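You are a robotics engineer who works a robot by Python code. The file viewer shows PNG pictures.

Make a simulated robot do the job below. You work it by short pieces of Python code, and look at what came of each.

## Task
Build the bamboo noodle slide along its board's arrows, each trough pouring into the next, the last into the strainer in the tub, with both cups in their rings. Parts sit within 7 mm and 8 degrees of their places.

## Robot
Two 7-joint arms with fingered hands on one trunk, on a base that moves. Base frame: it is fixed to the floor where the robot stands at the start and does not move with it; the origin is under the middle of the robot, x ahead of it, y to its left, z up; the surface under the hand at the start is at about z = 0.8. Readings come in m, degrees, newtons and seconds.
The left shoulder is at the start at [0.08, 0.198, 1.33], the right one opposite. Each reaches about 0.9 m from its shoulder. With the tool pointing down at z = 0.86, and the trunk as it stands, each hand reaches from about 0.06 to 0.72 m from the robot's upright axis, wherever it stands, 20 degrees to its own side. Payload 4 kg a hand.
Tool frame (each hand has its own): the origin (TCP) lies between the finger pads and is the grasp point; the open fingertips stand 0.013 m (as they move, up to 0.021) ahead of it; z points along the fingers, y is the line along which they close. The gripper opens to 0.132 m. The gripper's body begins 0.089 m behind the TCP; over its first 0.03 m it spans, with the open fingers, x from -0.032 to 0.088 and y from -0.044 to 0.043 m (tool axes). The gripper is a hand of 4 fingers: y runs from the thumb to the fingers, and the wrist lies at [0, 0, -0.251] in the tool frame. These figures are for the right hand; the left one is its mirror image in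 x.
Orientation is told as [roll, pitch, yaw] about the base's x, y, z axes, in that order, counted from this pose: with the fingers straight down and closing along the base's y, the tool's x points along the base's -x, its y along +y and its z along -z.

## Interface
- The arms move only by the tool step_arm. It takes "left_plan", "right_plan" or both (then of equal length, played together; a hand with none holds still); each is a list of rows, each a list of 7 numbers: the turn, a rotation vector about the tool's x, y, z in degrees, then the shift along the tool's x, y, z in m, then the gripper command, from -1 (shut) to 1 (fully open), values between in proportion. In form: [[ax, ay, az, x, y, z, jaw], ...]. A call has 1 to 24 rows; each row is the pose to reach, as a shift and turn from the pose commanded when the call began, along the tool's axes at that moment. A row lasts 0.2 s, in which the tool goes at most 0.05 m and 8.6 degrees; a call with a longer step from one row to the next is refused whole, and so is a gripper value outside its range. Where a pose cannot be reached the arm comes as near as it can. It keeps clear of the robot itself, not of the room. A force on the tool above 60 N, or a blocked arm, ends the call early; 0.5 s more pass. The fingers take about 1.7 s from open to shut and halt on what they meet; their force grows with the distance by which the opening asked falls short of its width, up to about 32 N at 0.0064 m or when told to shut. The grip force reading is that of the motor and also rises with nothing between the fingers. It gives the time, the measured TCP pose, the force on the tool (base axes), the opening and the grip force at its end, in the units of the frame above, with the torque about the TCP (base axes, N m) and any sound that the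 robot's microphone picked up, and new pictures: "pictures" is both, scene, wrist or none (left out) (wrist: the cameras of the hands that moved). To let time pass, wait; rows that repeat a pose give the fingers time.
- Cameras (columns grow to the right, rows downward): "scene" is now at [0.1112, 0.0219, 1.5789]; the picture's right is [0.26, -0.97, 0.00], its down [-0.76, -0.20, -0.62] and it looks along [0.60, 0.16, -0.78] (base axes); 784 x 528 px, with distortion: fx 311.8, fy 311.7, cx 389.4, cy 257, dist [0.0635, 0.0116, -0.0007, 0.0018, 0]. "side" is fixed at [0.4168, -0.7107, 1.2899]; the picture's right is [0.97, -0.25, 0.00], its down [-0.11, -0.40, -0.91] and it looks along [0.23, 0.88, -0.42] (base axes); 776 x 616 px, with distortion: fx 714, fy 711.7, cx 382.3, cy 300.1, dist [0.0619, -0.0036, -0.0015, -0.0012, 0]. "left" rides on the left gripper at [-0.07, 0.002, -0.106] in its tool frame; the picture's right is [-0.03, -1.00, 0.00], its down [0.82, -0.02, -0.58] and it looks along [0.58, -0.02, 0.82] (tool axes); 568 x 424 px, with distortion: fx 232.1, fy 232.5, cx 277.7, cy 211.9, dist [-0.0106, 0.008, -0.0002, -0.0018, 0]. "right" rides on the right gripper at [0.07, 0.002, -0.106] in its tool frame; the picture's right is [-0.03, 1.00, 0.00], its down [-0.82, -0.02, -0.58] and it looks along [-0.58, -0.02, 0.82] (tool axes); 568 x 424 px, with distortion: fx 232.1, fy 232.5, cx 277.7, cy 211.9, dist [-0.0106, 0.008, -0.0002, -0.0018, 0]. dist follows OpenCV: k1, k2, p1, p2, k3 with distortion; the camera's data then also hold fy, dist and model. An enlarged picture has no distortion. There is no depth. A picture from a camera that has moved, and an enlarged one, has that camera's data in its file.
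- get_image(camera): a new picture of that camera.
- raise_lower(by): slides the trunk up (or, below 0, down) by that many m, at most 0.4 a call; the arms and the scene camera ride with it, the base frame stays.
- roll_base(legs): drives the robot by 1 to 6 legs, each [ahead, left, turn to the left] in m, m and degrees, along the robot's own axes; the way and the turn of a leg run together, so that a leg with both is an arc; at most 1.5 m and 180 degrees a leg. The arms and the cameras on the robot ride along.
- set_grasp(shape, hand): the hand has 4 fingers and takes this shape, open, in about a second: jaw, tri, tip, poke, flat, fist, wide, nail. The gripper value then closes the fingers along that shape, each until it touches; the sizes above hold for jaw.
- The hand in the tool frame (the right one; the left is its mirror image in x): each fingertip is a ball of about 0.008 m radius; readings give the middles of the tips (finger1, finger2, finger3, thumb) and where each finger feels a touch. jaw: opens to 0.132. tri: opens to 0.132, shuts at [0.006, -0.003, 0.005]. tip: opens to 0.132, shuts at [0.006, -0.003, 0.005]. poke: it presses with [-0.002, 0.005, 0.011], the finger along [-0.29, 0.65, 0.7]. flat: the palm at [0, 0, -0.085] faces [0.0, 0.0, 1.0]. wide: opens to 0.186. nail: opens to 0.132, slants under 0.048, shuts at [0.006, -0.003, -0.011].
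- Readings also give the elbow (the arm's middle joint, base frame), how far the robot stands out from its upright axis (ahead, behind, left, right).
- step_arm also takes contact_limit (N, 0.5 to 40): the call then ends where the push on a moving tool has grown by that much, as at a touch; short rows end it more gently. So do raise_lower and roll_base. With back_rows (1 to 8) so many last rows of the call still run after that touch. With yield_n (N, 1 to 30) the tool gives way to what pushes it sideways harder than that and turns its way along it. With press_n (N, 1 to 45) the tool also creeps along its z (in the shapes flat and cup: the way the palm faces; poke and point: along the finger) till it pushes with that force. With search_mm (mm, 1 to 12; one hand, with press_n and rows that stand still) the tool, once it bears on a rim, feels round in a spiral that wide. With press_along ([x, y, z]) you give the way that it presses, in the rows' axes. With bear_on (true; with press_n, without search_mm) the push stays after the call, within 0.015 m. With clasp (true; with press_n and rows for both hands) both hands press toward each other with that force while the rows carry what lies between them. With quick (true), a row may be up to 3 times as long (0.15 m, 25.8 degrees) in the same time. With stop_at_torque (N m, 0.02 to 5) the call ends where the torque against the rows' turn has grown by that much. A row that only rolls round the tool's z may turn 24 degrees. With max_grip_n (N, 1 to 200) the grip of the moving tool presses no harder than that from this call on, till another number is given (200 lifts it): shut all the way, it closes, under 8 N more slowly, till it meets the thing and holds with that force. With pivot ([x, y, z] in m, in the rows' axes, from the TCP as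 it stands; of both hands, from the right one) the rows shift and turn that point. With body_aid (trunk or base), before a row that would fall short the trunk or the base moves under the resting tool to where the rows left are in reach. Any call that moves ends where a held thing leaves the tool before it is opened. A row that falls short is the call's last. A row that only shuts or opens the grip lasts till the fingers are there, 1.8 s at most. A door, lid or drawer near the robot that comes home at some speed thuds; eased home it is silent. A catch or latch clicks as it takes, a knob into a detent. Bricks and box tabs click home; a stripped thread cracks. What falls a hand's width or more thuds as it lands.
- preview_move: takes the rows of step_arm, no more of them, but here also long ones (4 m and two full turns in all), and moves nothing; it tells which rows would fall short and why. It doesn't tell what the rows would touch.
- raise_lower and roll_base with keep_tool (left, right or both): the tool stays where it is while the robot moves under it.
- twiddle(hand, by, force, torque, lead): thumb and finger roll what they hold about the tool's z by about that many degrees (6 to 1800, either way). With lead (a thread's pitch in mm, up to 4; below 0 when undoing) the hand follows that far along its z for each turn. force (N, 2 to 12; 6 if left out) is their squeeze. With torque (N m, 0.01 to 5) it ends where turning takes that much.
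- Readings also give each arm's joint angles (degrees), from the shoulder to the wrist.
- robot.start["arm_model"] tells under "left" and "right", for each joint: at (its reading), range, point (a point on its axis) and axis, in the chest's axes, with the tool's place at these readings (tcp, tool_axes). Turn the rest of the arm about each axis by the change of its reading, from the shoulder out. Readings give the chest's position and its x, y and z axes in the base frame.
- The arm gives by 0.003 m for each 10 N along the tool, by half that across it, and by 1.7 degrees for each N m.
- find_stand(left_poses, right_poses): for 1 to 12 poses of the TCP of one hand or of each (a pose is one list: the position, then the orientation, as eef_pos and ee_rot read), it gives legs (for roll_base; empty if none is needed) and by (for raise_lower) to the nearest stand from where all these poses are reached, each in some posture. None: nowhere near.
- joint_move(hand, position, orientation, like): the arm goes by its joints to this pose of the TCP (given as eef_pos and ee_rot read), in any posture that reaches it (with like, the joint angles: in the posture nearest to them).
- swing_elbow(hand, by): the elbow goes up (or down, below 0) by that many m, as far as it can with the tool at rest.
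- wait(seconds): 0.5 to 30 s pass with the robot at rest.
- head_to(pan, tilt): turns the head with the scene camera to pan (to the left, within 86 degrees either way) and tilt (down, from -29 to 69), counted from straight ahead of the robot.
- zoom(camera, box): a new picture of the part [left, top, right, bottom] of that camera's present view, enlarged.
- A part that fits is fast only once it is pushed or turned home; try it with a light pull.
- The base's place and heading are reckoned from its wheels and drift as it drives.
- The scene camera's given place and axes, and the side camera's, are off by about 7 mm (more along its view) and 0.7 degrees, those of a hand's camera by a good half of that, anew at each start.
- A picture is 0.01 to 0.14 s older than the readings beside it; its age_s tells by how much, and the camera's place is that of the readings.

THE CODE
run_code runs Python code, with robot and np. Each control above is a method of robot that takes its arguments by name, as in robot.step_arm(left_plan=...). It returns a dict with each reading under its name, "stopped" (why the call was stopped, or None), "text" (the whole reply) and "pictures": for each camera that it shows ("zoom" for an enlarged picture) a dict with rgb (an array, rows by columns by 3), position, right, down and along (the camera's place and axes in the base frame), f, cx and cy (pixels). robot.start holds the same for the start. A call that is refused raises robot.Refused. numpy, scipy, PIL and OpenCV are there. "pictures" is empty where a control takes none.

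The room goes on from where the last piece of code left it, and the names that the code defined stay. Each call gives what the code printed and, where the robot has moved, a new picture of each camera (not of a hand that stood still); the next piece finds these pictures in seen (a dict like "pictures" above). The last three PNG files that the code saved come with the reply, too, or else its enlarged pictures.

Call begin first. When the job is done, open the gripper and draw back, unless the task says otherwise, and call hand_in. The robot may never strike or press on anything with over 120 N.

Request:
begin()

```text
The code runs in /workdir/runs/start0.
t: 0.0
left_eef_pos: [0.3702, 0.3795, 0.9862]
left_ee_rot: [0.1, 0.0, -0.1]
left_ft_force: [0.3, 0.1, -0.6]
left_ft_torque: [0.03, 0.01, -0.04]
left_width: 0.1317
left_grip_force: 0.1
left_shape: jaw
left_fingertips: [[-0.0182, 0.074, 0.0056], [0.0181, 0.0737, 0.0048], [0.0181, -0.0743, 0.0051], [-0.0179, -0.0744, 0.005]]
left_joint angles: [32.3, -40.0, 95.2, 61.3, 68.3, -157.6, 126.0]
left_elbow: [0.1208, 0.2245, 1.133]
right_eef_pos: [0.531, -0.0439, 1.0485]
right_ee_rot: [0.0, 0.1, 0.0]
right_ft_force: [-0.4, -0.7, -0.2]
right_ft_torque: [-0.03, -0.01, 0.0]
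right_width: 0.1319
right_grip_force: 0.0
right_shape: jaw
right_fingertips: [[0.0173, 0.0742, 0.0057], [-0.0188, 0.0738, 0.0047], [-0.0182, -0.0737, 0.0046], [0.0181, -0.0739, 0.0054]]
right_joint angles: [-18.7, 5.9, 80.2, 32.0, 105.7, 163.9, 34.5]
right_elbow: [0.2578, -0.1373, 1.1891]
trunk travel left (down, up): [-0.74, 0.1]
robot x, y, heading: [-0.0015, -0.0004, -0.3]
stands out: [0.591, 0.275, 0.464, 0.283]
chest position: [0.0021, 0.0011, 1.3302]
chest axes: [[1.0, 0.0, -0.0019], [0.0, 1.0, -0.0008], [0.0019, 0.0008, 1.0]]
head pan, tilt: [14.8, 51.3]
at 0 s; pictures: scene, right, left, side
```

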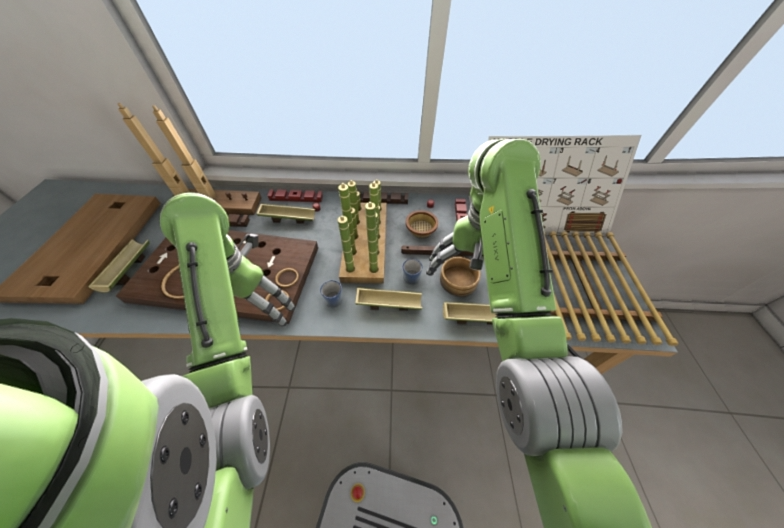

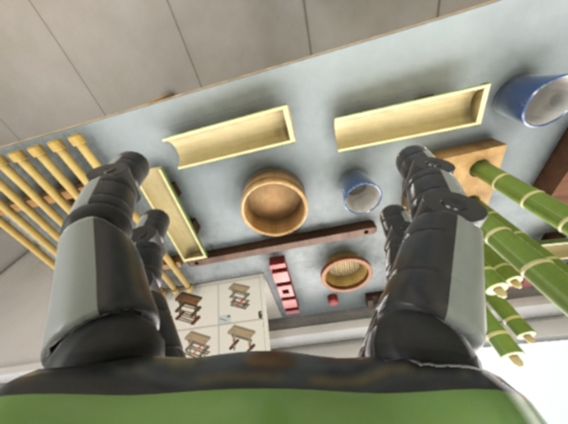

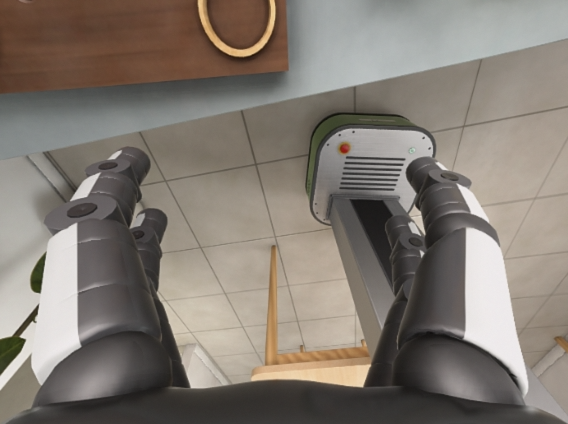

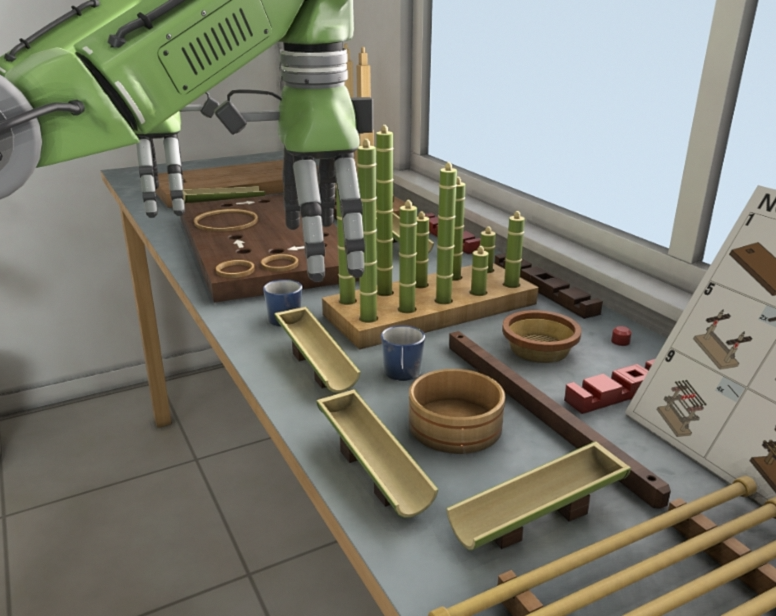

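```python
import json
print(robot.start.keys())
print(robot.start["arm_model"])
from PIL import Image
def save(p,name):
    Image.fromarray(p['rgb'] if isinstance(p,dict) else p).save(name)
r=robot.zoom(camera="scene",box=[80,170,340,345]); save(r['pictures']['zoom'],'a.png')
print({k:v for k,v in r['pictures']['zoom'].items() if k!='rgb'}, r['pictures']['zoom']['rgb'].shape)
r=robot.zoom(camera="scene",box=[300,160,560,335]); save(r['pictures']['zoom'],'b.png')
r=robot.zoom(camera="side",box=[150,110,550,430]); save(r['pictures']['zoom'],'c.png')
```

```text
dict_keys(['stopped', 'text', 't', 'left_eef_pos', 'left_ee_rot', 'left_ft_force', 'left_ft_torque', 'left_width', 'left_grip_force', 'left_shape', 'left_fingertips', 'left_joint angles', 'left_elbow', 'right_eef_pos', 'right_ee_rot', 'right_ft_force', 'right_ft_torque', 'right_width', 'right_grip_force', 'right_shape', 'right_fingertips', 'right_joint angles', 'right_elbow', 'trunk travel left (down, up)', 'robot x, y, heading', 'stands out', 'chest position', 'chest axes', 'head pan, tilt', 'pictures', 'arm_model'])
{'left': {'at': [32.27, -40.04, 95.21, 61.28, 68.33, -157.59, 126.02], 'range': [[-107.0, 107.0], [-66.0, 124.0], [-26.0, 95.0], [2.0, 147.0], [-164.0, 164.0], [-164.0, 164.0], [-172.0, 172.0]], 'point': [[0.0773, 0.1965, 0.1005], [0.0775, 0.1965, 0.0004], [-0.0136, 0.1389, -0.1284], [0.1205, 0.2236, -0.1944], [0.2079, 0.2788, -0.1829], [0.3648, 0.3779, -0.0901], [0.3651, 0.3782, -0.1601]], 'axis': [[-0.0019, -0.0008, 1.0], [0.534, -0.8455, 0.0004], [0.534, -0.8455, 0.0004], [0.534, -0.8455, 0.0004], [-0.7561, -0.4777, -0.4473], [-0.512, -0.7013, 0.4961], [-0.0037, -0.0031, 1.0]], 'slides': [False, False, False, False, False, False, False], 'tcp': [0.3657, 0.3787, -0.3415], 'tool_axes': [[-1.0, 0.0013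, -0.0037], [0.0013, 1.0, 0.0031], [0.0037, 0.0031, -1.0]]}, 'right': {'at': [-18.75, 5.92, 80.23, 31.97, 105.73, 163.94, 34.49], 'range': [[-107.0, 107.0], [-66.0, 124.0], [-26.0, 95.0], [2.0, 147.0], [-164.0, 164.0], [-164.0, 164.0], [-172.0, 172.0]], 'point': [[0.0773, -0.1986, 0.1002], [0.0775, -0.1985, 0.0001], [0.0942, -0.1928, -0.1669], [0.2551, -0.1382, -0.1419], [0.3527, -0.1051, -0.1274], [0.5258, -0.0463, -0.0293], [0.526, -0.0463, -0.0993]], 'axis': [[0.0019, 0.0008, -1.0], [0.3214, -0.9469, -0.0001], [0.3214, -0.9469, -0.0001], [0.3214, -0.9469, -0.0001], [0.8343, 0.2831, 0.473], [0.7152, 0.4907, -0.4977], [0.0029, 0.0008, -1.0]], 'slides': [False, False, False, False, False, False, False], 'tcp': [0.5265, -0.0462, -0.2806], 'tool_axes': [[-1.0, 0.0, -0.0029], [0.0, 1.0, 0.0008], [0.0029, 0.0008, -1.0]]}}
{'position': array([0.1112, 0.0219, 1.5789]), 'right': array([ 2.557e-01, -9.668e-01,  2.000e-04]), 'down': array([-0.7557, -0.2   , -0.6236]), 'along': array([ 0.6029,  0.1593, -0.7818]), 'f': 944.3, 'cx': 908.6, 'cy': 261.7, 'age_s': 0.028} (527, 784, 3)
at 0 s; pictures: a.png, b.png, c.png
```

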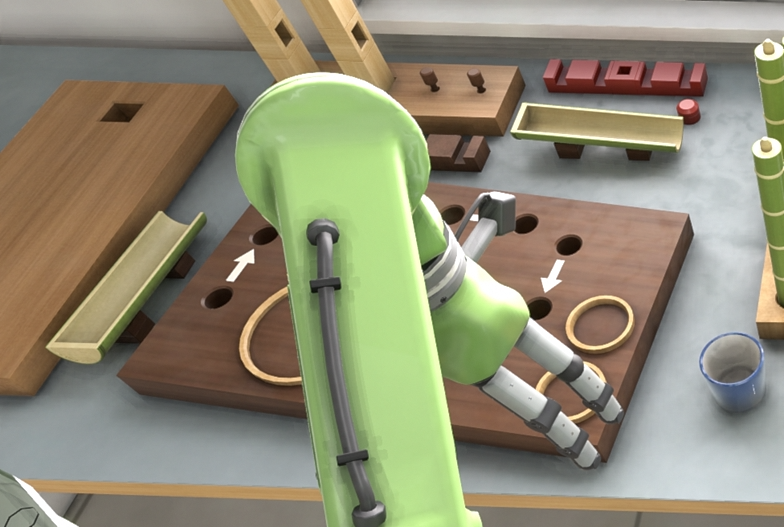

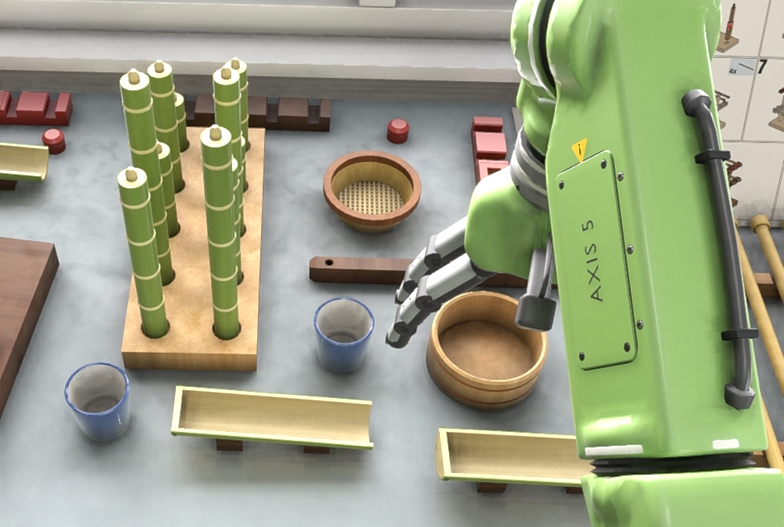

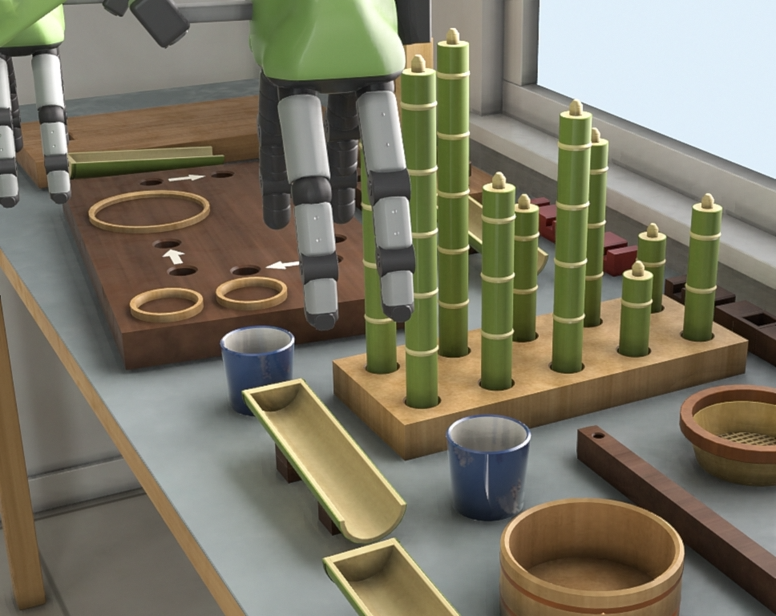

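```python
import cv2, time
from scipy.spatial.transform import Rotation as Rot
from scipy.optimize import least_squares
np.set_printoptions(precision=4,suppress=True,linewidth=160)
R0=np.diag([-1.,1,-1])
def rpy2R(rpy): return Rot.from_euler('xyz',rpy,degrees=True).as_matrix()@R0
def R2rpy(R): return Rot.from_matrix(R@R0.T).as_euler('xyz',degrees=True)
S={'last':robot.start}
def upd(r):
    if 'left_eef_pos' in r: S['last']=r
    return r
def pose(h):
    r=S['last']; return np.array(r[h+'_eef_pos']), rpy2R(r[h+'_ee_rot'])
print({k:(v if k!='rgb' else v.shape) for k,v in robot.start['pictures']['scene'].items()})
print({k:(v if k!='rgb' else v.shape) for k,v in robot.start['pictures']['left'].items()})
def und(p,uv):
    uv=np.array(uv,float).reshape(-1,2)
    fx=p['f']; fy=p.get('fy',fx)
    K=np.array([[fx,0,p['cx']],[0,fy,p['cy']],[0,0,1]])
    d=np.array(p.get('dist',[0,0,0,0,0]),float)
    return cv2.undistortPoints(uv.reshape(-1,1,2),K,d).reshape(-1,2)
def ray(p,uv):
    n=und(p,uv)
    d=n[:,:1]*np.array(p['right'])+n[:,1:]*np.array(p['down'])+np.array(p['along'])
    return np.array(p['position']), d/np.linalg.norm(d,axis=1,keepdims=True)
def onz(p,uv,z):
    o,d=ray(p,uv); t=(z-o[2])/d[:,2]
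    return (o+d*t[:,None]).squeeze()
def proj(p,X):
    X=np.array(X,float).reshape(-1,3)-np.array(p['position'])
    c=np.stack([X@np.array(p['right']),X@np.array(p['down']),X@np.array(p['along'])],1)
    fx=p['f']; fy=p.get('fy',fx)
    K=np.array([[fx,0,p['cx']],[0,fy,p['cy']],[0,0,1]])
    d=np.array(p.get('dist',[0,0,0,0,0]),float)
    return cv2.projectPoints(c,np.zeros(3),np.zeros(3),K,d)[0].reshape(-1,2)
def tri(obs):
    A=np.zeros((3,3));b=np.zeros(3)
    for p,uv in obs:
        o,d=ray(p,uv);d=d[0];M=np.eye(3)-np.outer(d,d);A+=M;b+=M@o
    X=np.linalg.solve(A,b)
    res=[np.linalg.norm(np.cross(X-ray(p,uv)[0],ray(p,uv)[1][0])) for p,uv in obs]
    return X,np.array(res)
sc0=robot.start['pictures']['scene']; sd0=robot.start['pictures']['side']
print('edge',onz(sc0,[[0,333],[250,337],[450,342],[675,352]],0.8))
print('board',onz(sc0,[[119,296],[281,322],[318,241]],0.82))
print('rack',onz(sc0,[[340,276],[384,277],[386,203]],0.82))
print('troughs',onz(sc0,[[388,299],[470,313],[286,212],[118,265]],0.83))
print('cups',onz(sc0,[[331,290],[412,267]],0.84))
print('tub, strainer',onz(sc0,[[460,272],[421,222]],0.84))
```

```text
{'position': array([0.1112, 0.0219, 1.5789]), 'right': array([ 0.2557, -0.9668,  0.0002]), 'down': array([-0.7557, -0.2   , -0.6236]), 'along': array([ 0.6029,  0.1593, -0.7818]), 'f': 311.8, 'cx': 389.4, 'cy': 257.0, 'fy': 311.7, 'dist': array([ 0.0635,  0.0116, -0.0007,  0.0018,  0.    ]), 'model': 'radial', 'age_s': 0.028, 'rgb': (528, 784, 3)}
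{'position': array([0.4385, 0.3827, 1.0936]), 'right': array([ 0.0244, -0.9997, -0.0016]), 'down': array([-0.8158, -0.0208,  0.5778]), 'along': array([-0.5777, -0.0129, -0.8161]), 'f': 232.1, 'cx': 277.7, 'cy': 211.9, 'fy': 232.5, 'dist': array([-0.0106,  0.008 , -0.0002, -0.0018,  0.    ]), 'model': 'radial', 'age_s': 0.028, 'rgb': (424, 568, 3)}
edge [[ 0.2335  1.0483  0.8   ]
 [ 0.359   0.4653  0.8   ]
 [ 0.4779 -0.0446  0.8   ]
 [ 0.6023 -0.5699  0.8   ]]
board [[0.3771 0.852  0.82  ]
 [0.4099 0.398  0.82  ]
 [0.7013 0.417  0.82  ]]
rack [[0.5892 0.2998 0.82  ]
 [0.6191 0.1726 0.82  ]
 [0.934  0.2521 0.82  ]]
troughs [[ 0.5437  0.1402  0.83  ]
 [ 0.5587 -0.0824  0.83  ]
 [ 0.7891  0.5695  0.83  ]
 [ 0.4596  0.9229  0.83  ]]
cups [[0.5254 0.2999 0.84  ]
 [0.6616 0.0983 0.84  ]]
tub, strainer [[ 0.6795 -0.0402  0.84  ]
 [ 0.8517  0.109   0.84  ]]
at 0 s; pictures: none, as the robot has not moved
```

```python
JAW={'left':1.0,'right':1.0}
def rows_to(h,p1,R1,jaw=None,step=0.04,astep=7.0,n=None,p0=None,Rs=None):
    if p0 is None: p0,Rs=pose(h)
    jaw=JAW[h] if jaw is None else jaw
    dp=Rs.T@(np.array(p1)-p0); rv=Rot.from_matrix(Rs.T@R1).as_rotvec(degrees=True)
    if n is None: n=int(max(1,np.ceil(np.linalg.norm(dp)/step),np.ceil(np.linalg.norm(rv)/astep)))
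    return [[*(rv*k/n),*(dp*k/n),jaw] for k in range(1,n+1)]
def brief(r,h):
    s=f"{h}: pos {np.round(r[h+'_eef_pos'],4).tolist()} rot {r[h+'_ee_rot']} F {r[h+'_ft_force']} T {r[h+'_ft_torque']} w {r[h+'_width']} g {r[h+'_grip_force']}"
    if r.get('stopped'): s+=f" STOPPED: {r['stopped']}"
    print(s)
def extra(r):
    known=('t:','left_','right_','trunk travel','robot x','stands out','chest ','head pan')
    ls=[l for l in r['text'].split('\n') if l.strip() and not l.startswith(known)]
    if ls: print('  >>',' | '.join(ls))
def move(h,p1,R1=None,jaw=None,step=0.04,astep=7.0,quiet=False,**kw):
    p0,Rs=pose(h)
    if R1 is None: R1=Rs
    R1=np.array(R1)
    if R1.shape==(3,): R1=rpy2R(R1)
    p1=np.array(p1,float)
    if jaw is not None: JAW[h]=jaw
    while True:
        rows=rows_to(h,p1,R1,None,step,astep)
        last=len(rows)<=24
        r=upd(robot.step_arm(**{h+'_plan':[[float(x) for x in q] for q in rows[:24]]},**kw))
        if last or r.get('stopped'): break
        if np.linalg.norm(pose(h)[0]-p0)<1e-3: break
        p0=pose(h)[0]
    if not quiet or r.get('stopped'): brief(r,h)
    extra(r)
    return r
def prev(h,p1,R1=None):
    if R1 is None: R1=pose(h)[1]
    R1=np.array(R1)
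    if R1.shape==(3,): R1=rpy2R(R1)
    rows=rows_to(h,p1,R1,None,0.08,15)[:24]
    r=robot.preview_move(**{h+'_plan':[[float(x) for x in q] for q in rows]})
    print(r['text']); return r
prev('left',[0.15,0.55,1.08],[0,0,30])
prev('right',[0.35,-0.40,1.08],[0,0,-20])
```

```text
left hand would fall short: row 1, 2, 3, 4 (row 1: joint 3, 6 at its end (1 is at the shoulder); short by 0.049 m and 5.0 degrees; the last pose is in reach with the trunk moved by 0.1 m; with body_aid the robot looks for a place from which the rows are in reach)
left fingertips at the last pose, as now bent (base frame): [[0.127, 0.623, 1.076], [0.095, 0.605, 1.076], [0.17, 0.477, 1.076], [0.201, 0.495, 1.076]]
right hand would fall short: row 1, 2, 3, 4, 5, 6 (row 1: joint 3, 6 at its end (1 is at the shoulder); short by 0.005 m and 0.0 degrees; the last pose is in reach with the trunk moved by 0.1 m; with body_aid the robot looks for a place from which the rows are in reach)
right fingertips at the last pose, as now bent (base frame): [[0.357, -0.326, 1.074], [0.39, -0.338, 1.074], [0.34, -0.477, 1.074], [0.306, -0.465, 1.074]]
at 0 s; pictures: scene, side
```

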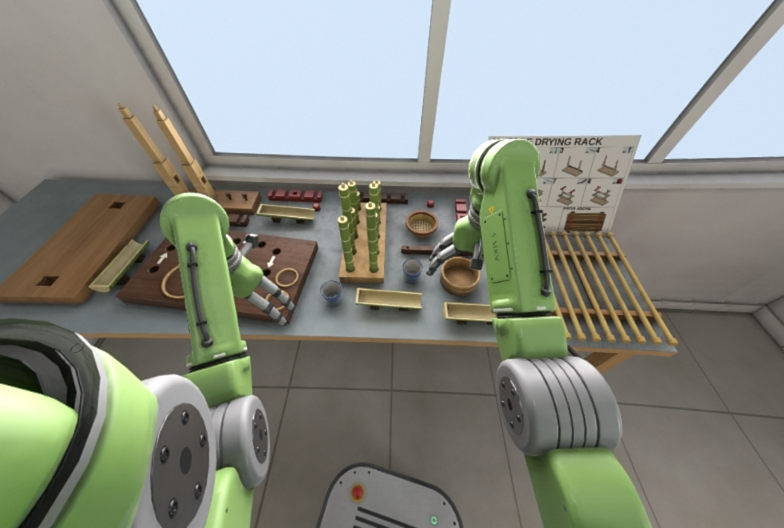

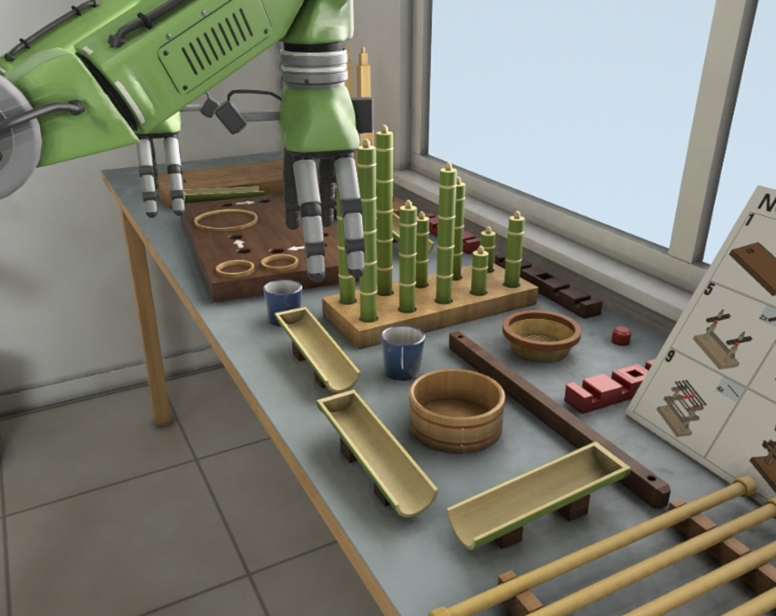

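```python
AM=robot.start['arm_model']
def fk_chest(h,q,full=False):
    m=AM[h]; R=np.eye(3); t=np.zeros(3); pts=[]
    for i in range(7):
        a=np.array(m['axis'][i]); a=a/np.linalg.norm(a); p=np.array(m['point'][i])
        pts.append(R@p+t)
        Ri=Rot.from_rotvec(a*np.radians(q[i]-m['at'][i])).as_matrix()
        t=t+R@(p-Ri@p); R=R@Ri
    P=R@np.array(m['tcp'])+t; Rt=R@np.array(m['tool_axes']).T
    return (P,Rt,np.array(pts)) if full else (P,Rt)
def chest():
    r=S['last']; return np.array(r['chest position']), np.array(r['chest axes']).T
def fk(h,q,ch=None):
    c,C=chest() if ch is None else ch
    P,Rt,pts=fk_chest(h,q,True); return c+C@P, C@Rt, c+pts@C.T
for h in ('left','right'):
    P,Rt,pts=fk(h,S['last'][h+'_joint angles']); print(P,R2rpy(Rt)); print(pts)
r=upd(robot.raise_lower(by=0.1)); print(r['text'])
prev('left',[0.15,0.55,1.08],[0,0,30])
prev('right',[0.35,-0.40,1.08],[0,0,-20])
```

```text
[0.3672 0.3799 0.988 ] [ 0.1864 -0.1239 -0.0564]
[[ 0.0796  0.1977  1.4304]
 [ 0.0796  0.1976  1.3303]
 [-0.0116  0.1399  1.2016]
 [ 0.1223  0.2246  1.1354]
 [ 0.2097  0.2799  1.1468]
 [ 0.3667  0.3791  1.2394]
 [ 0.3669  0.3794  1.1694]]
[ 0.5282 -0.046   1.0484] [-0.06   -0.0665 -0.0541]
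[[ 0.0796 -0.1974  1.4304]
 [ 0.0796 -0.1974  1.3303]
 [ 0.0959 -0.1919  1.1633]
 [ 0.2569 -0.1374  1.1878]
 [ 0.3546 -0.1044  1.202 ]
 [ 0.528  -0.0456  1.2997]
 [ 0.5281 -0.0457  1.2297]]
t: 1.8
left_eef_pos: [0.3696, 0.3793, 1.0854]
left_ee_rot: [0.0, 0.1, -0.1]
left_ft_force: [0.1, 0.8, -0.4]
left_ft_torque: [0.01, 0.0, 0.02]
left_width: 0.1317
left_grip_force: 0.1
left_shape: jaw
left_fingertips: [[-0.0182, 0.074, 0.0056], [0.0181, 0.0737, 0.0048], [0.0181, -0.0743, 0.0051], [-0.0179, -0.0744, 0.005]]
left_joint angles: [32.2, -40.4, 96.2, 60.6, 68.5, -157.7, 126.2]
left_elbow: [0.1215, 0.2228, 1.2318]
right_eef_pos: [0.5314, -0.0449, 1.1471]
right_ee_rot: [-0.1, 0.1, 0.0]
right_ft_force: [0.1, -0.5, 0.2]
right_ft_torque: [0.0, 0.0, 0.0]
right_width: 0.1319
right_grip_force: 0.0
right_shape: jaw
right_fingertips: [[0.0173, 0.0742, 0.0057], [-0.0188, 0.0738, 0.0047], [-0.0182, -0.0737, 0.0046], [0.0181, -0.0739, 0.0054]]
right_joint angles: [-18.8, 6.2, 80.8, 31.0, 105.6, 164.1, 34.3]
right_elbow: [0.2606, -0.1373, 1.2873]
trunk travel left (down, up): [-0.84, 0.0]
robot x, y, heading: [-0.0015, -0.0004, -0.3]
stands out: [0.592, 0.275, 0.463, 0.283]
chest position: [0.0025, 0.0011, 1.4272]
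chest axes: [[1.0, 0.0, -0.002], [0.0, 1.0, -0.0008], [0.002, 0.0008, 1.0]]
head pan, tilt: [14.8, 51.3]
left hand would fall short: row 1, 2, 3, 4 (row 1: the arm would meet the robot's body; short by 0.045 m and 5.0 degrees; another posture of the arm reaches the last pose; with body_aid the robot looks for a place from which the rows are in reach)
left fingertips at the last pose, as now bent (base frame): [[0.127, 0.623, 1.077], [0.096, 0.605, 1.077], [0.17, 0.477, 1.077], [0.201, 0.495, 1.077]]
right hand would fall short: row 2, 3, 4 (row 2: joint 3, 6 at its end (1 is at the shoulder); short by 0.023 m and 1.0 degrees; another posture of the arm reaches the last pose; with body_aid the robot looks for a place from which the rows are in reach)
right fingertips at the last pose, as now bent (base frame): [[0.356, -0.325, 1.075], [0.39, -0.337, 1.075], [0.34, -0.476, 1.075], [0.306, -0.464, 1.075]]
at 2 s; pictures: scene, right, left, side
```

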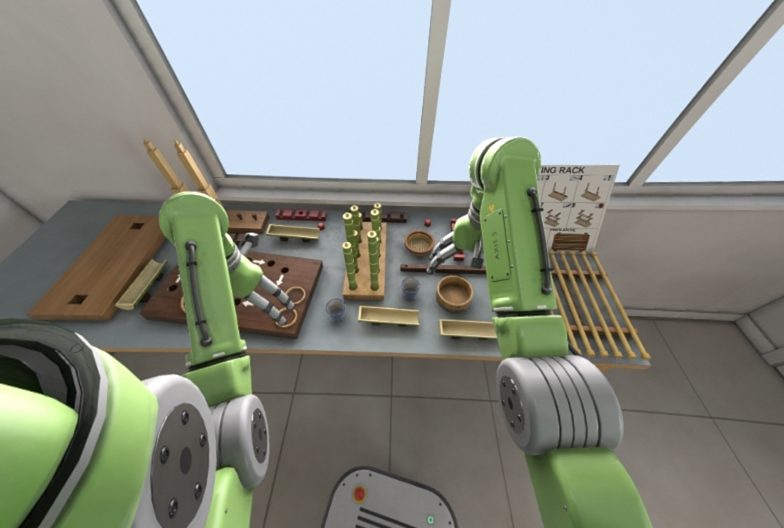

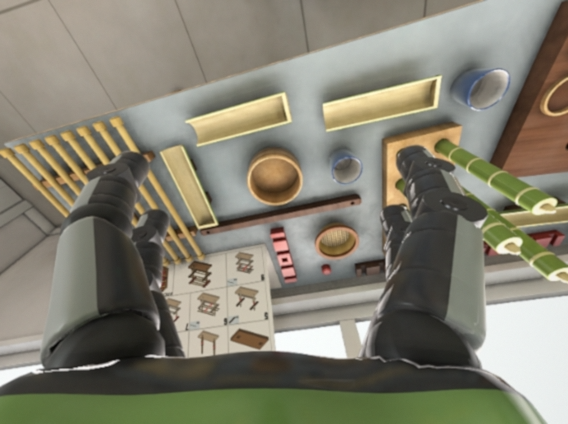

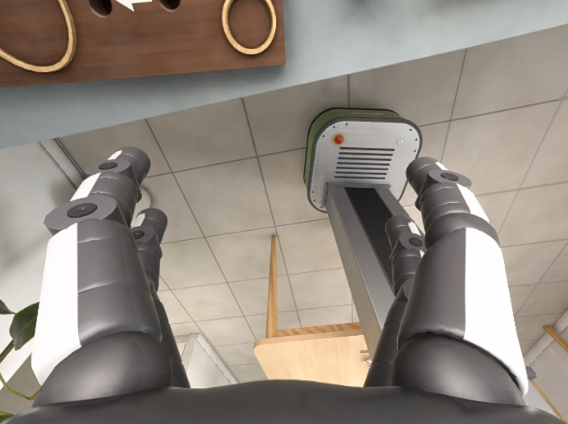

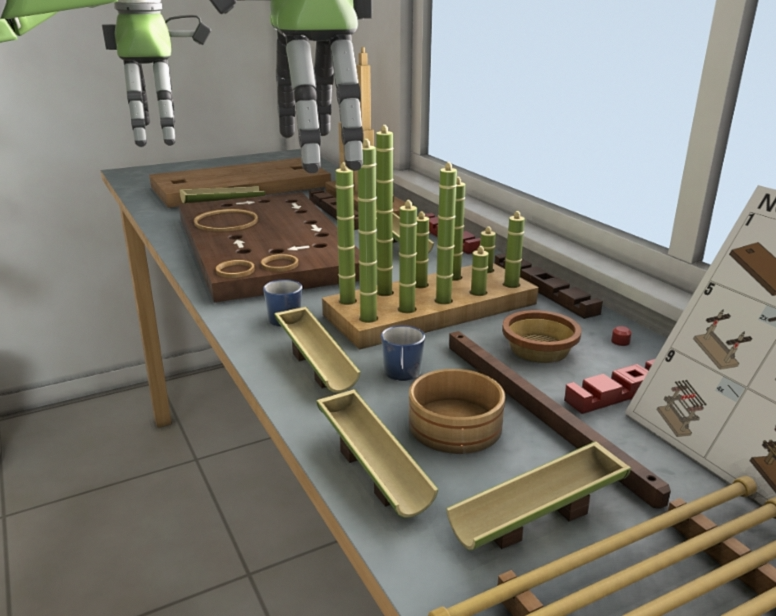

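```python
Z={}
def zoom(cam,box,name):
    r=robot.zoom(camera=cam,box=[int(b) for b in box]); p=r['pictures']['zoom']; Z[name]=p; save(p,name+'.png'); return p
zoom('side',[170,165,350,308],'sd_board')
zoom('side',[290,115,590,353],'sd_rack')
zoom('scene',[290,195,450,305],'sc_rack')
```

```text
at 2 s; pictures: sd_board.png, sd_rack.png, sc_rack.png
```

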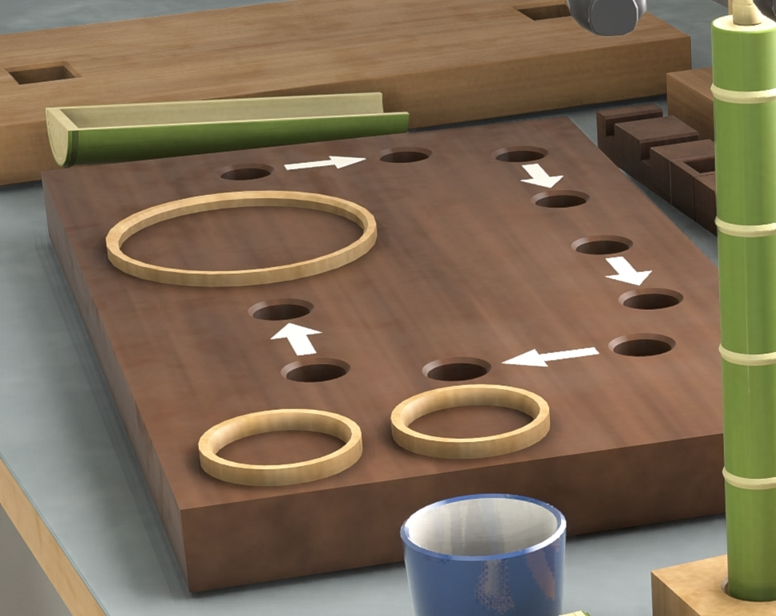

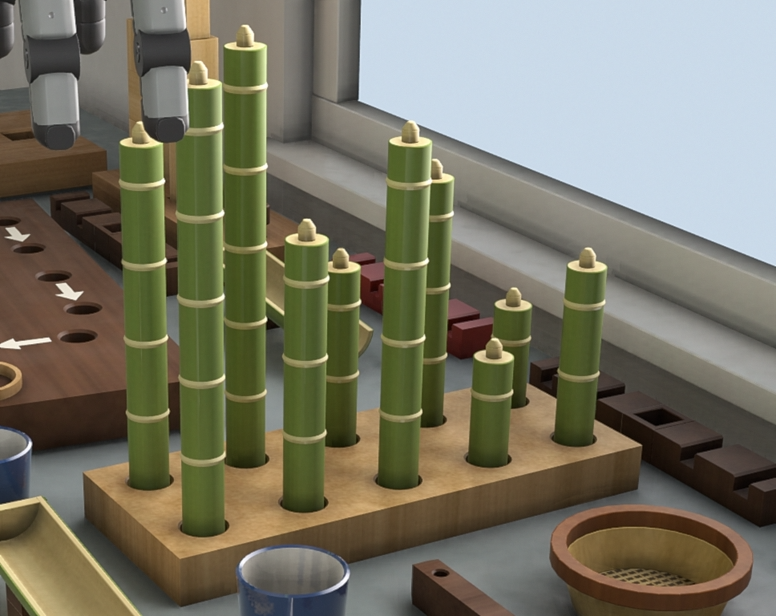

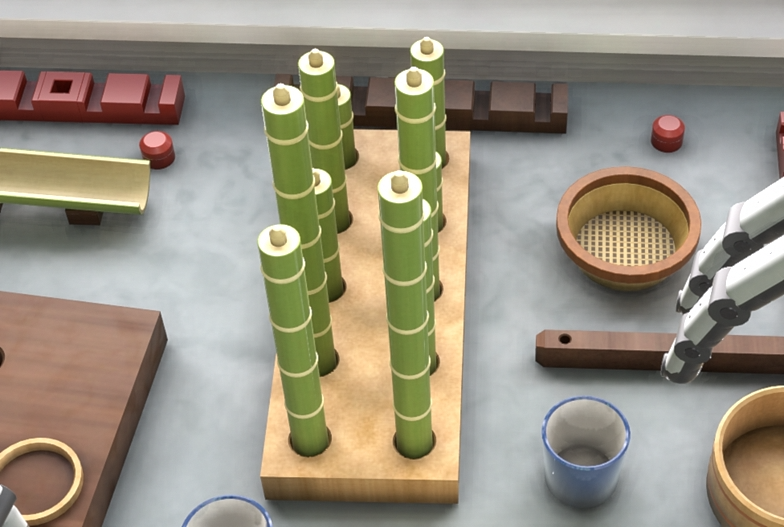

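```python
sdf={'L1':(141,143),'R1':(199,84),'L2':(246,46),'R2':(307,240),'L3':(341,266),'R3':(410,142),'L4':(436,178),'R4':(493,357),'L5':(513,305),'R5':(587,266)}
sdb={'L1':(149,482),'R1':(204,528),'L2':(246,461),'R2':(304,505),'L3':(340,440),'R3':(399,481),'L4':(427,421),'R4':(489,460),'L5':(509,402),'R5':(574,438)}
scf={'L1':(279,240),'R1':(400,187),'L2':(283,100),'L4':(317,62),'R3':(414,81),'R5':(427,50)}
for k in scf: print(k,*tri([(Z['sd_rack'],sdf[k]),(Z['sc_rack'],scf[k])]))
print('base',*tri([(Z['sd_rack'],sdb['L1']),(Z['sc_rack'],(310,440))]),*tri([(Z['sd_rack'],sdb['R1']),(Z['sc_rack'],(414,442))]))
print('rack corner top',*tri([(Z['sd_rack'],(182,558)),(Z['sc_rack'],(459,479))]),'bottom',*tri([(Z['sd_rack'],(183,604)),(Z['sc_rack'],(458,502))]))
for k in sdf:
    b=onz(Z['sd_rack'],sdb[k],0.83); o,d=ray(Z['sd_rack'],sdf[k]); d=d[0]
    t=((b[:2]-o[:2])@d[:2])/(d[:2]@d[:2]); print(k,b,o+t*d)
H=[(246,173),(405,155),(521,155),(560,200),(602,245),(651,299),(642,346),(457,369),(315,370),(281,310)]
Hs=onz(Z['sd_board'],H,0.83); print(Hs); print(np.linalg.norm(np.diff(Hs,axis=0),axis=1))
print(onz(Z['sd_board'],[(242,231),(280,437),(470,413)],0.838))
```

```text
L1 [0.6192 0.2771 1.0304] [0.0001 0.0001]
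R1 [0.6358 0.208  1.077 ] [0.0003 0.0003]
L2 [0.6831 0.2921 1.0772] [0.0002 0.0002]
L4 [0.8118 0.3241 0.9843] [0.0001 0.0001]
R3 [0.7635 0.2397 1.0309] [0.0002 0.0002]
R5 [0.8913 0.2712 0.9382] [0.0001 0.0001]
base [0.6194 0.2784 0.8228] [0.0003 0.0003] [0.6366 0.2099 0.8223] [0.0006 0.0006]
rack corner top [0.6149 0.1723 0.8246] [0.0006 0.0006] bottom [0.6151 0.1734 0.795 ] [0.001 0.001]
L1 [0.6166 0.2634 0.83  ] [0.6164 0.2634 1.0339]
R1 [0.6336 0.1954 0.83  ] [0.633  0.1955 1.08  ]
L2 [0.6799 0.2782 0.83  ] [0.6796 0.2783 1.0803]
R2 [0.6964 0.2099 0.83  ] [0.6957 0.2101 0.9887]
L3 [0.7447 0.2942 0.83  ] [0.7428 0.2948 0.9432]
R3 [0.7602 0.2272 0.83  ] [0.7589 0.2277 1.0341]
L4 [0.8075 0.309  0.83  ] [0.8062 0.3095 0.9886]
R4 [0.8231 0.2422 0.83  ] [0.8218 0.2427 0.8968]
L5 [0.8701 0.3255 0.83  ] [0.8688 0.3261 0.8968]
R5 [0.8869 0.2601 0.83  ] [0.8862 0.2604 0.9422]
[[0.4705 0.8141 0.83  ]
 [0.5512 0.825  0.83  ]
 [0.6086 0.8099 0.83  ]
 [0.6164 0.7301 0.83  ]
 [0.6249 0.6565 0.83  ]
 [0.6336 0.576  0.83  ]
 [0.6191 0.5176 0.83  ]
 [0.5389 0.51   0.83  ]
 [0.481  0.5239 0.83  ]
 [0.4726 0.6032 0.83  ]]
[0.0814 0.0593 0.0803 0.0741 0.0809 0.0602 0.0805 0.0595 0.0797]
[[0.462  0.6956 0.838 ]
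 [0.4605 0.4314 0.838 ]
 [0.5357 0.438  0.838 ]]
at 2 s; pictures: none, as the robot has not moved
```

```python
def grip(h,jaw,n=1,**kw):
    JAW[h]=jaw
    r=upd(robot.step_arm(**{h+'_plan':[[0,0,0,0,0,0,float(jaw)]]*n},**kw)); brief(r,h); print('  tips',r[h+'_fingertips']); extra(r); return r
r=grip('right',-0.6)
print(r['text'])
zoom('side',[220,0,420,190],'a')
r=grip('right',-0.95)
zoom('side',[220,0,420,190],'b')
zoom('scene',[400,200,500,290],'c')
```

```text
right: pos [0.5305, -0.0454, 1.1473] rot [-0.1, 0.1, 0.0] F [-0.3, 0.2, -0.3] T [0.0, 0.01, -0.02] w 0.0256 g 0.1
  tips [[0.018, 0.0205, 0.0054], [-0.0183, 0.0212, 0.0053], [-0.0187, -0.021, 0.0046], [0.0182, -0.0205, 0.0051]]
  >> right joints allow a turn about the tool's z of: [130.0, -220.0]
t: 4.9
left_eef_pos: [0.3692, 0.3793, 1.0859]
left_ee_rot: [0.0, 0.1, -0.1]
left_ft_force: [0.3, 0.0, 0.0]
left_mean force: [-0.1, 0.19, -0.02]
left_ft_torque: [0.01, -0.02, -0.03]
left_width: 0.1317
left_grip_force: 0.0
left_shape: jaw
left_fingertips: [[-0.0182, 0.074, 0.0056], [0.0181, 0.0737, 0.0048], [0.0181, -0.0743, 0.0051], [-0.0179, -0.0744, 0.005]]
left_joint angles: [32.3, -40.4, 96.3, 60.6, 68.5, -157.8, 126.2]
left_elbow: [0.1215, 0.2228, 1.2318]
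right_eef_pos: [0.5305, -0.0454, 1.1473]
right_ee_rot: [-0.1, 0.1, 0.0]
right_ft_force: [-0.3, 0.2, -0.3]
right_mean force: [0.04, -0.07, -0.09]
right_ft_torque: [0.0, 0.01, -0.02]
right_width: 0.0256
right_grip_force: 0.1
right_shape: jaw
right_fingertips: [[0.018, 0.0205, 0.0054], [-0.0183, 0.0212, 0.0053], [-0.0187, -0.021, 0.0046], [0.0182, -0.0205, 0.0051]]
right_joint angles: [-18.7, 5.7, 81.6, 30.9, 105.4, 164.3, 34.1]
right_elbow: [0.2554, -0.1372, 1.289]
right joints allow a turn about the tool's z of: [130.0, -220.0]
trunk travel left (down, up): [-0.84, 0.0]
robot x, y, heading: [-0.0015, -0.0004, -0.3]
stands out: [0.59, 0.275, 0.463, 0.283]
chest position: [0.0022, 0.001, 1.4273]
chest axes: [[1.0, 0.0, -0.0018], [0.0, 1.0, -0.0007], [0.0018, 0.0007, 1.0]]
head pan, tilt: [14.8, 51.3]
right: pos [0.5307, -0.0454, 1.1472] rot [-0.1, 0.1, 0.0] F [1.0, 0.2, 0.9] T [-0.01, 0.03, 0.03] w 0.0044 g 0.1
  tips [[0.0175, 0.0056, 0.003], [-0.0178, 0.0057, 0.0029], [-0.0174, -0.0054, 0.0028], [0.0188, -0.0063, 0.0026]]
  >> right joints allow a turn about the tool's z of: [130.0, -220.0]
at 6 s; pictures: scene, right, side, a.png, b.png, c.png
```

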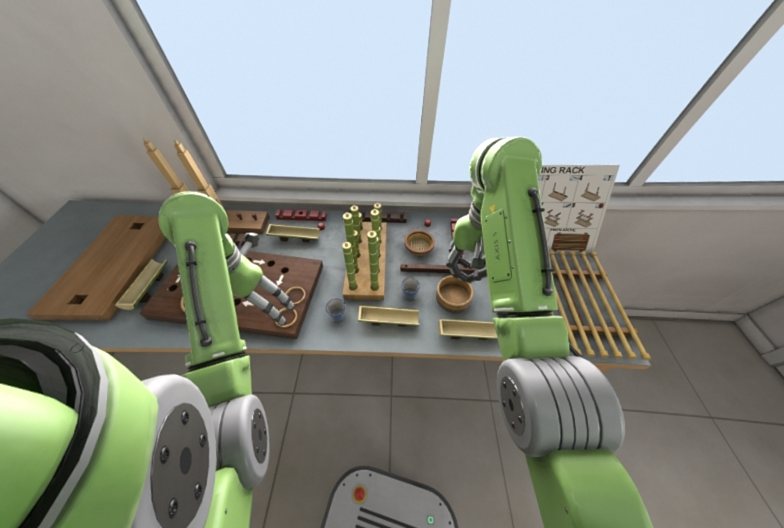

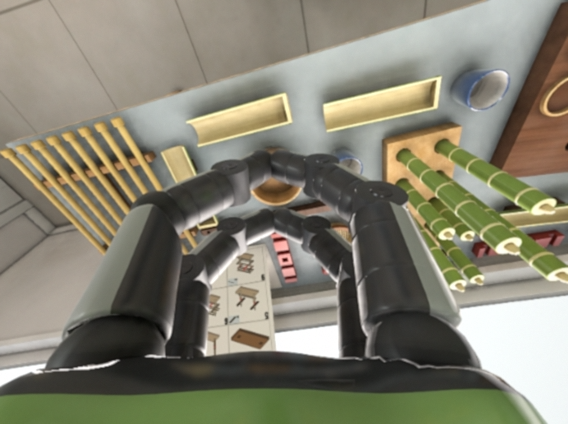

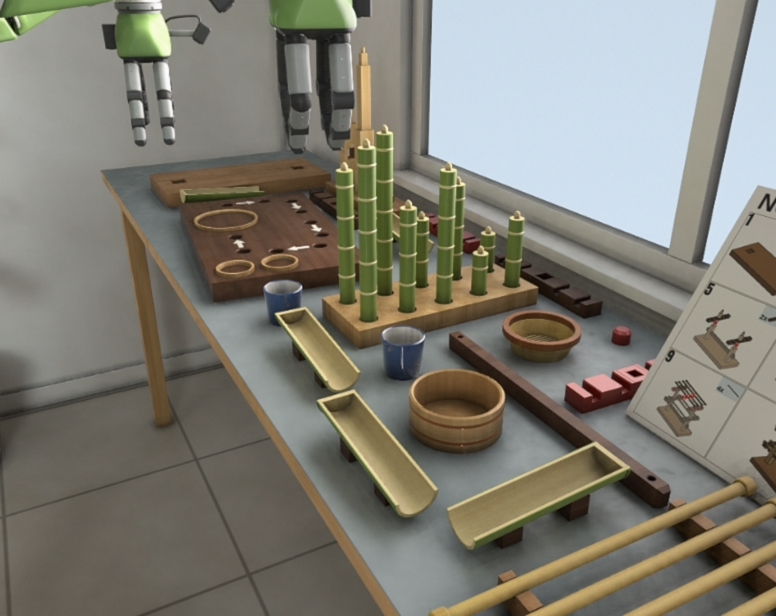

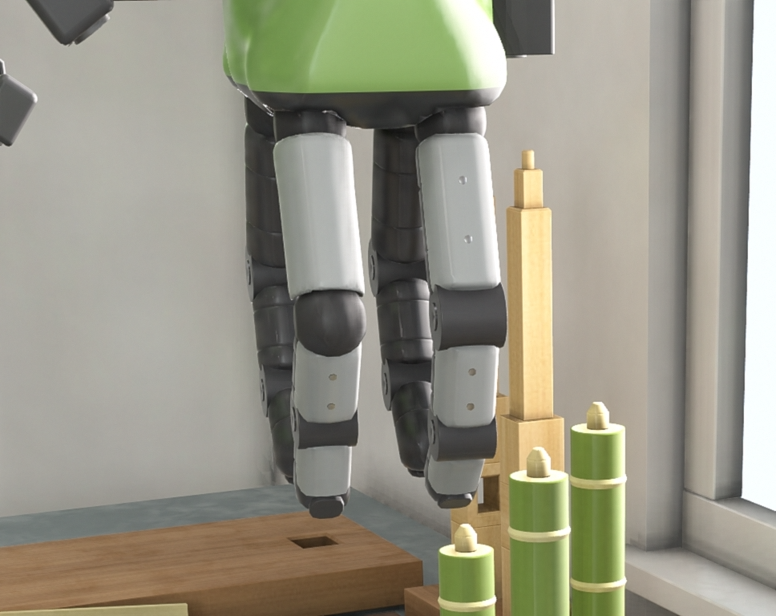

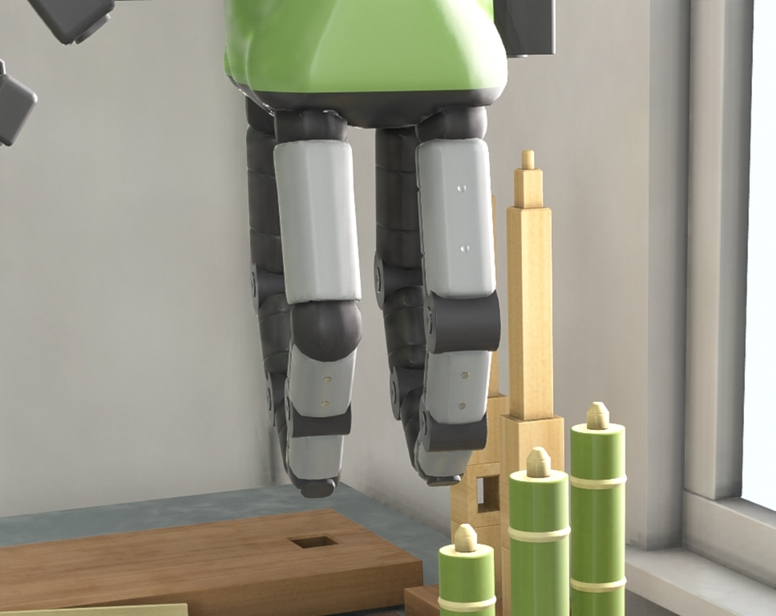

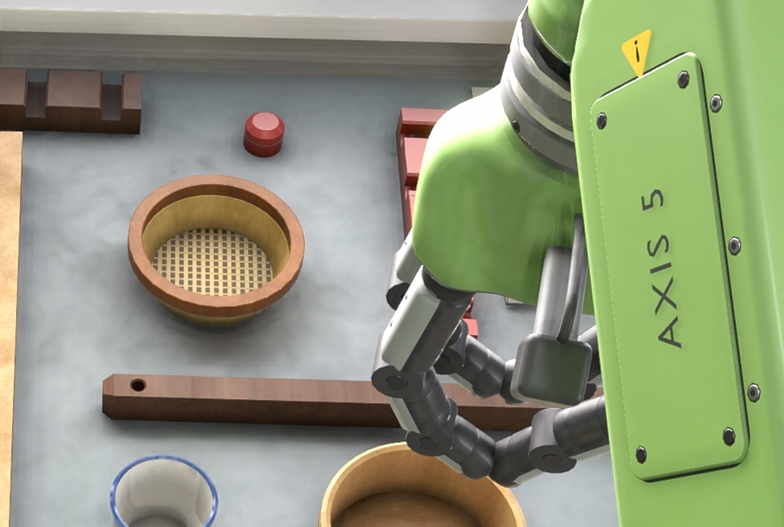

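```python
def ik(h,P,R,q0,ch=None,margin=2.0,wq=1e-4):
    rg=np.array(AM[h]['range'],float); lo=rg[:,0]+margin; hi=rg[:,1]-margin
    q0=np.clip(np.array(q0,float),lo+1e-3,hi-1e-3)
    def f(q):
        p,Rt,_=fk(h,q,ch)
        return np.r_[(p-P)*10,Rot.from_matrix(Rt@R.T).as_rotvec(),wq*(q-q0)]
    s=least_squares(f,q0,bounds=(lo,hi),max_nfev=60)
    e=f(s.x); return s.x,np.linalg.norm(e[:3])/10,np.degrees(np.linalg.norm(e[3:6]))
ch=(np.array([0,0,1.427]),np.eye(3))
t0=time.time()
for z in (0.83,0.9,1.0,1.1,1.15,1.18):
    line=f"z {z}: "
    for d in (0.15,0.25,0.35,0.45,0.55,0.6,0.65):
        q,ep,er=ik('right',np.array([0.0775+d,-0.1985,z]),rpy2R([0,0,0]),[0,0,60,40,110,140,50],ch)
        line+=f"{d}:{'ok ' if ep<0.001 and er<0.5 else 'NO '}"
    print(line)
print(time.time()-t0)
```

```text
z 0.83: 0.15:ok 0.25:ok 0.35:ok 0.45:ok 0.55:NO 0.6:NO 0.65:NO 
z 0.9: 0.15:ok 0.25:ok 0.35:ok 0.45:ok 0.55:ok 0.6:NO 0.65:NO 
z 1.0: 0.15:ok 0.25:ok 0.35:ok 0.45:ok 0.55:ok 0.6:ok 0.65:NO 
z 1.1: 0.15:NO 0.25:NO 0.35:NO 0.45:ok 0.55:ok 0.6:ok 0.65:NO 
z 1.15: 0.15:NO 0.25:NO 0.35:NO 0.45:ok 0.55:ok 0.6:ok 0.65:NO 
z 1.18: 0.15:NO 0.25:NO 0.35:NO 0.45:NO 0.55:ok 0.6:ok 0.65:NO 
5.9840288162231445
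at 6 s; pictures: none, as the robot has not moved
```

```python
TH=np.radians(14.0)
def al(P):
    P=np.array(P,float); return np.stack([P[...,0]*np.cos(TH)+P[...,1]*np.sin(TH),-P[...,0]*np.sin(TH)+P[...,1]*np.cos(TH),P[...,2]],-1)
def xy(a,l,z): return np.array([a*np.cos(TH)-l*np.sin(TH),a*np.sin(TH)+l*np.cos(TH),z])
sc1=seen['scene']; sd1=seen['side']
print('table corner near-left',al(onz(sd1,(103,171),0.795)))
print('far-left',al(onz(sc1,(76,200),0.795)))
print('edge',al(onz(sc1,[(130,351),(300,354),(480,358),(640,365)],0.795)))
print('uprights',al(tri([(sc1,(180,142)),(sd1,(363,48))])[0]))
r=upd(robot.head_to(pan=70,tilt=45)); save(r['pictures']['scene'],'a.png'); sc2=r['pictures']['scene']
r=upd(robot.head_to(pan=0,tilt=69)); save(r['pictures']['scene'],'b.png'); sc3=r['pictures']['scene']
```

```text
table corner near-left [0.4896 1.2358 0.795 ]
far-left [1.0839 1.2413 0.795 ]
edge [[ 0.4679  0.7277  0.795 ]
 [ 0.4559  0.2562  0.795 ]
 [ 0.4523 -0.2583  0.795 ]
 [ 0.4494 -0.682   0.795 ]]
uprights [0.9624 0.6253 1.1409]
at 10 s; pictures: scene, side, a.png, b.png
```

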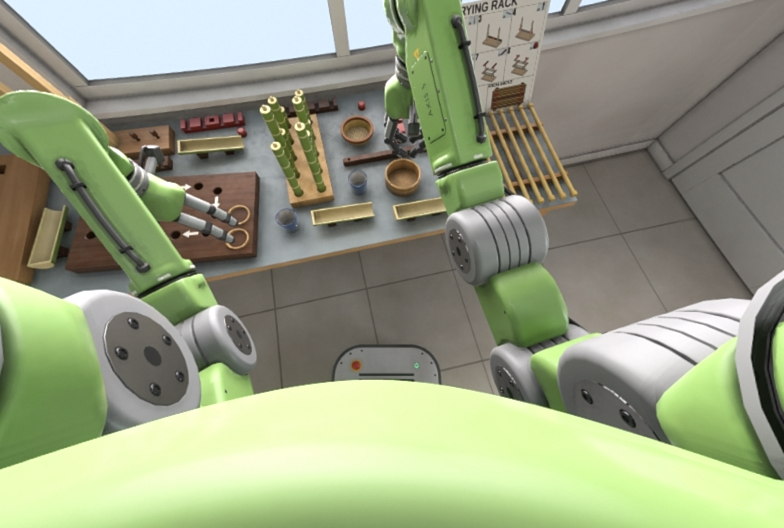

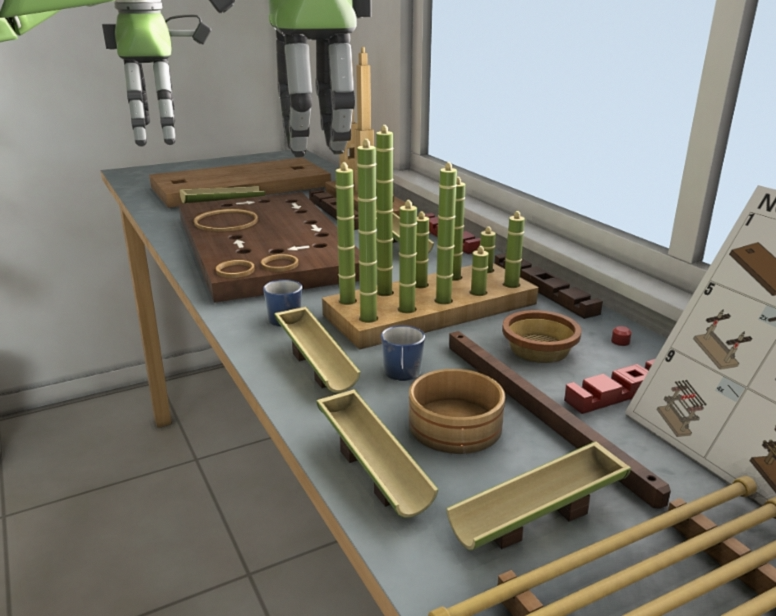

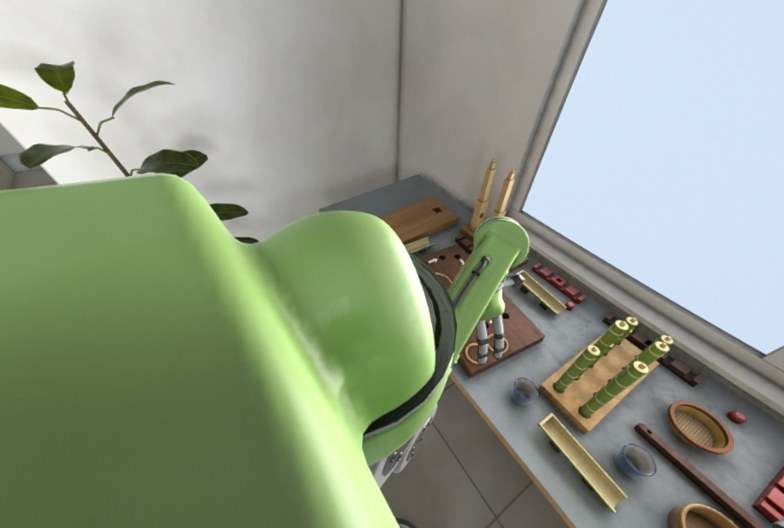

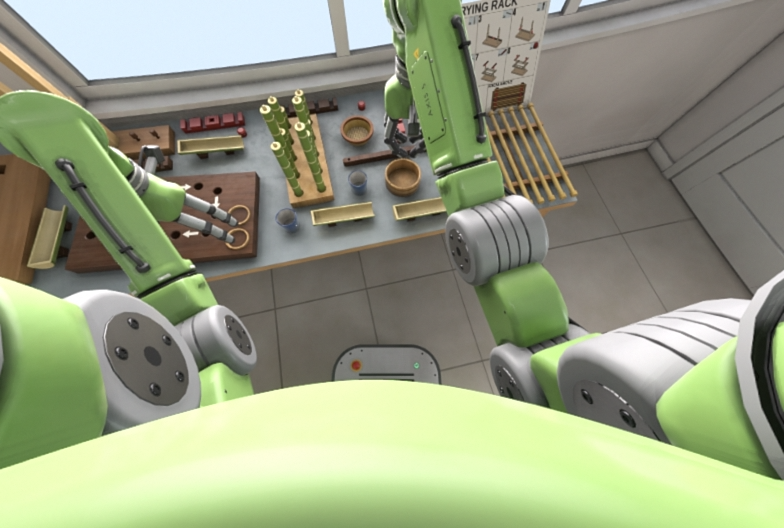

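```python
r=upd(robot.head_to(pan=86,tilt=25)); sc4=r['pictures']['scene']; save(sc4,'a.png')
lf=robot.get_image(camera='left')['pictures']['left']; save(lf,'b.png')
for z in (0.0,0.3): print('pot',al(onz(lf,(150,198),z)))
for uv in [(245,210),(205,158),(170,84),(60,75),(20,158)]:
    o,d=ray(sc2,uv); print(uv,al(o),al(d[0]))
```

```text
pot [-0.0403  1.1831  0.    ]
pot [0.1003 0.9521 0.3   ]
(245, 210) [0.0813 0.0655 1.6854] [ 0.0665  0.8377 -0.542 ]
(205, 158) [0.0813 0.0655 1.6854] [ 0.0322  0.9122 -0.4084]
(170, 84) [0.0813 0.0655 1.6854] [ 0.0355  0.9668 -0.2532]
(60, 75) [0.0813 0.0655 1.6854] [-0.1329  0.9664 -0.2201]
(20, 158) [0.0813 0.0655 1.6854] [-0.2598  0.9063 -0.3333]
at 12 s; pictures: scene, side, a.png, b.png
```

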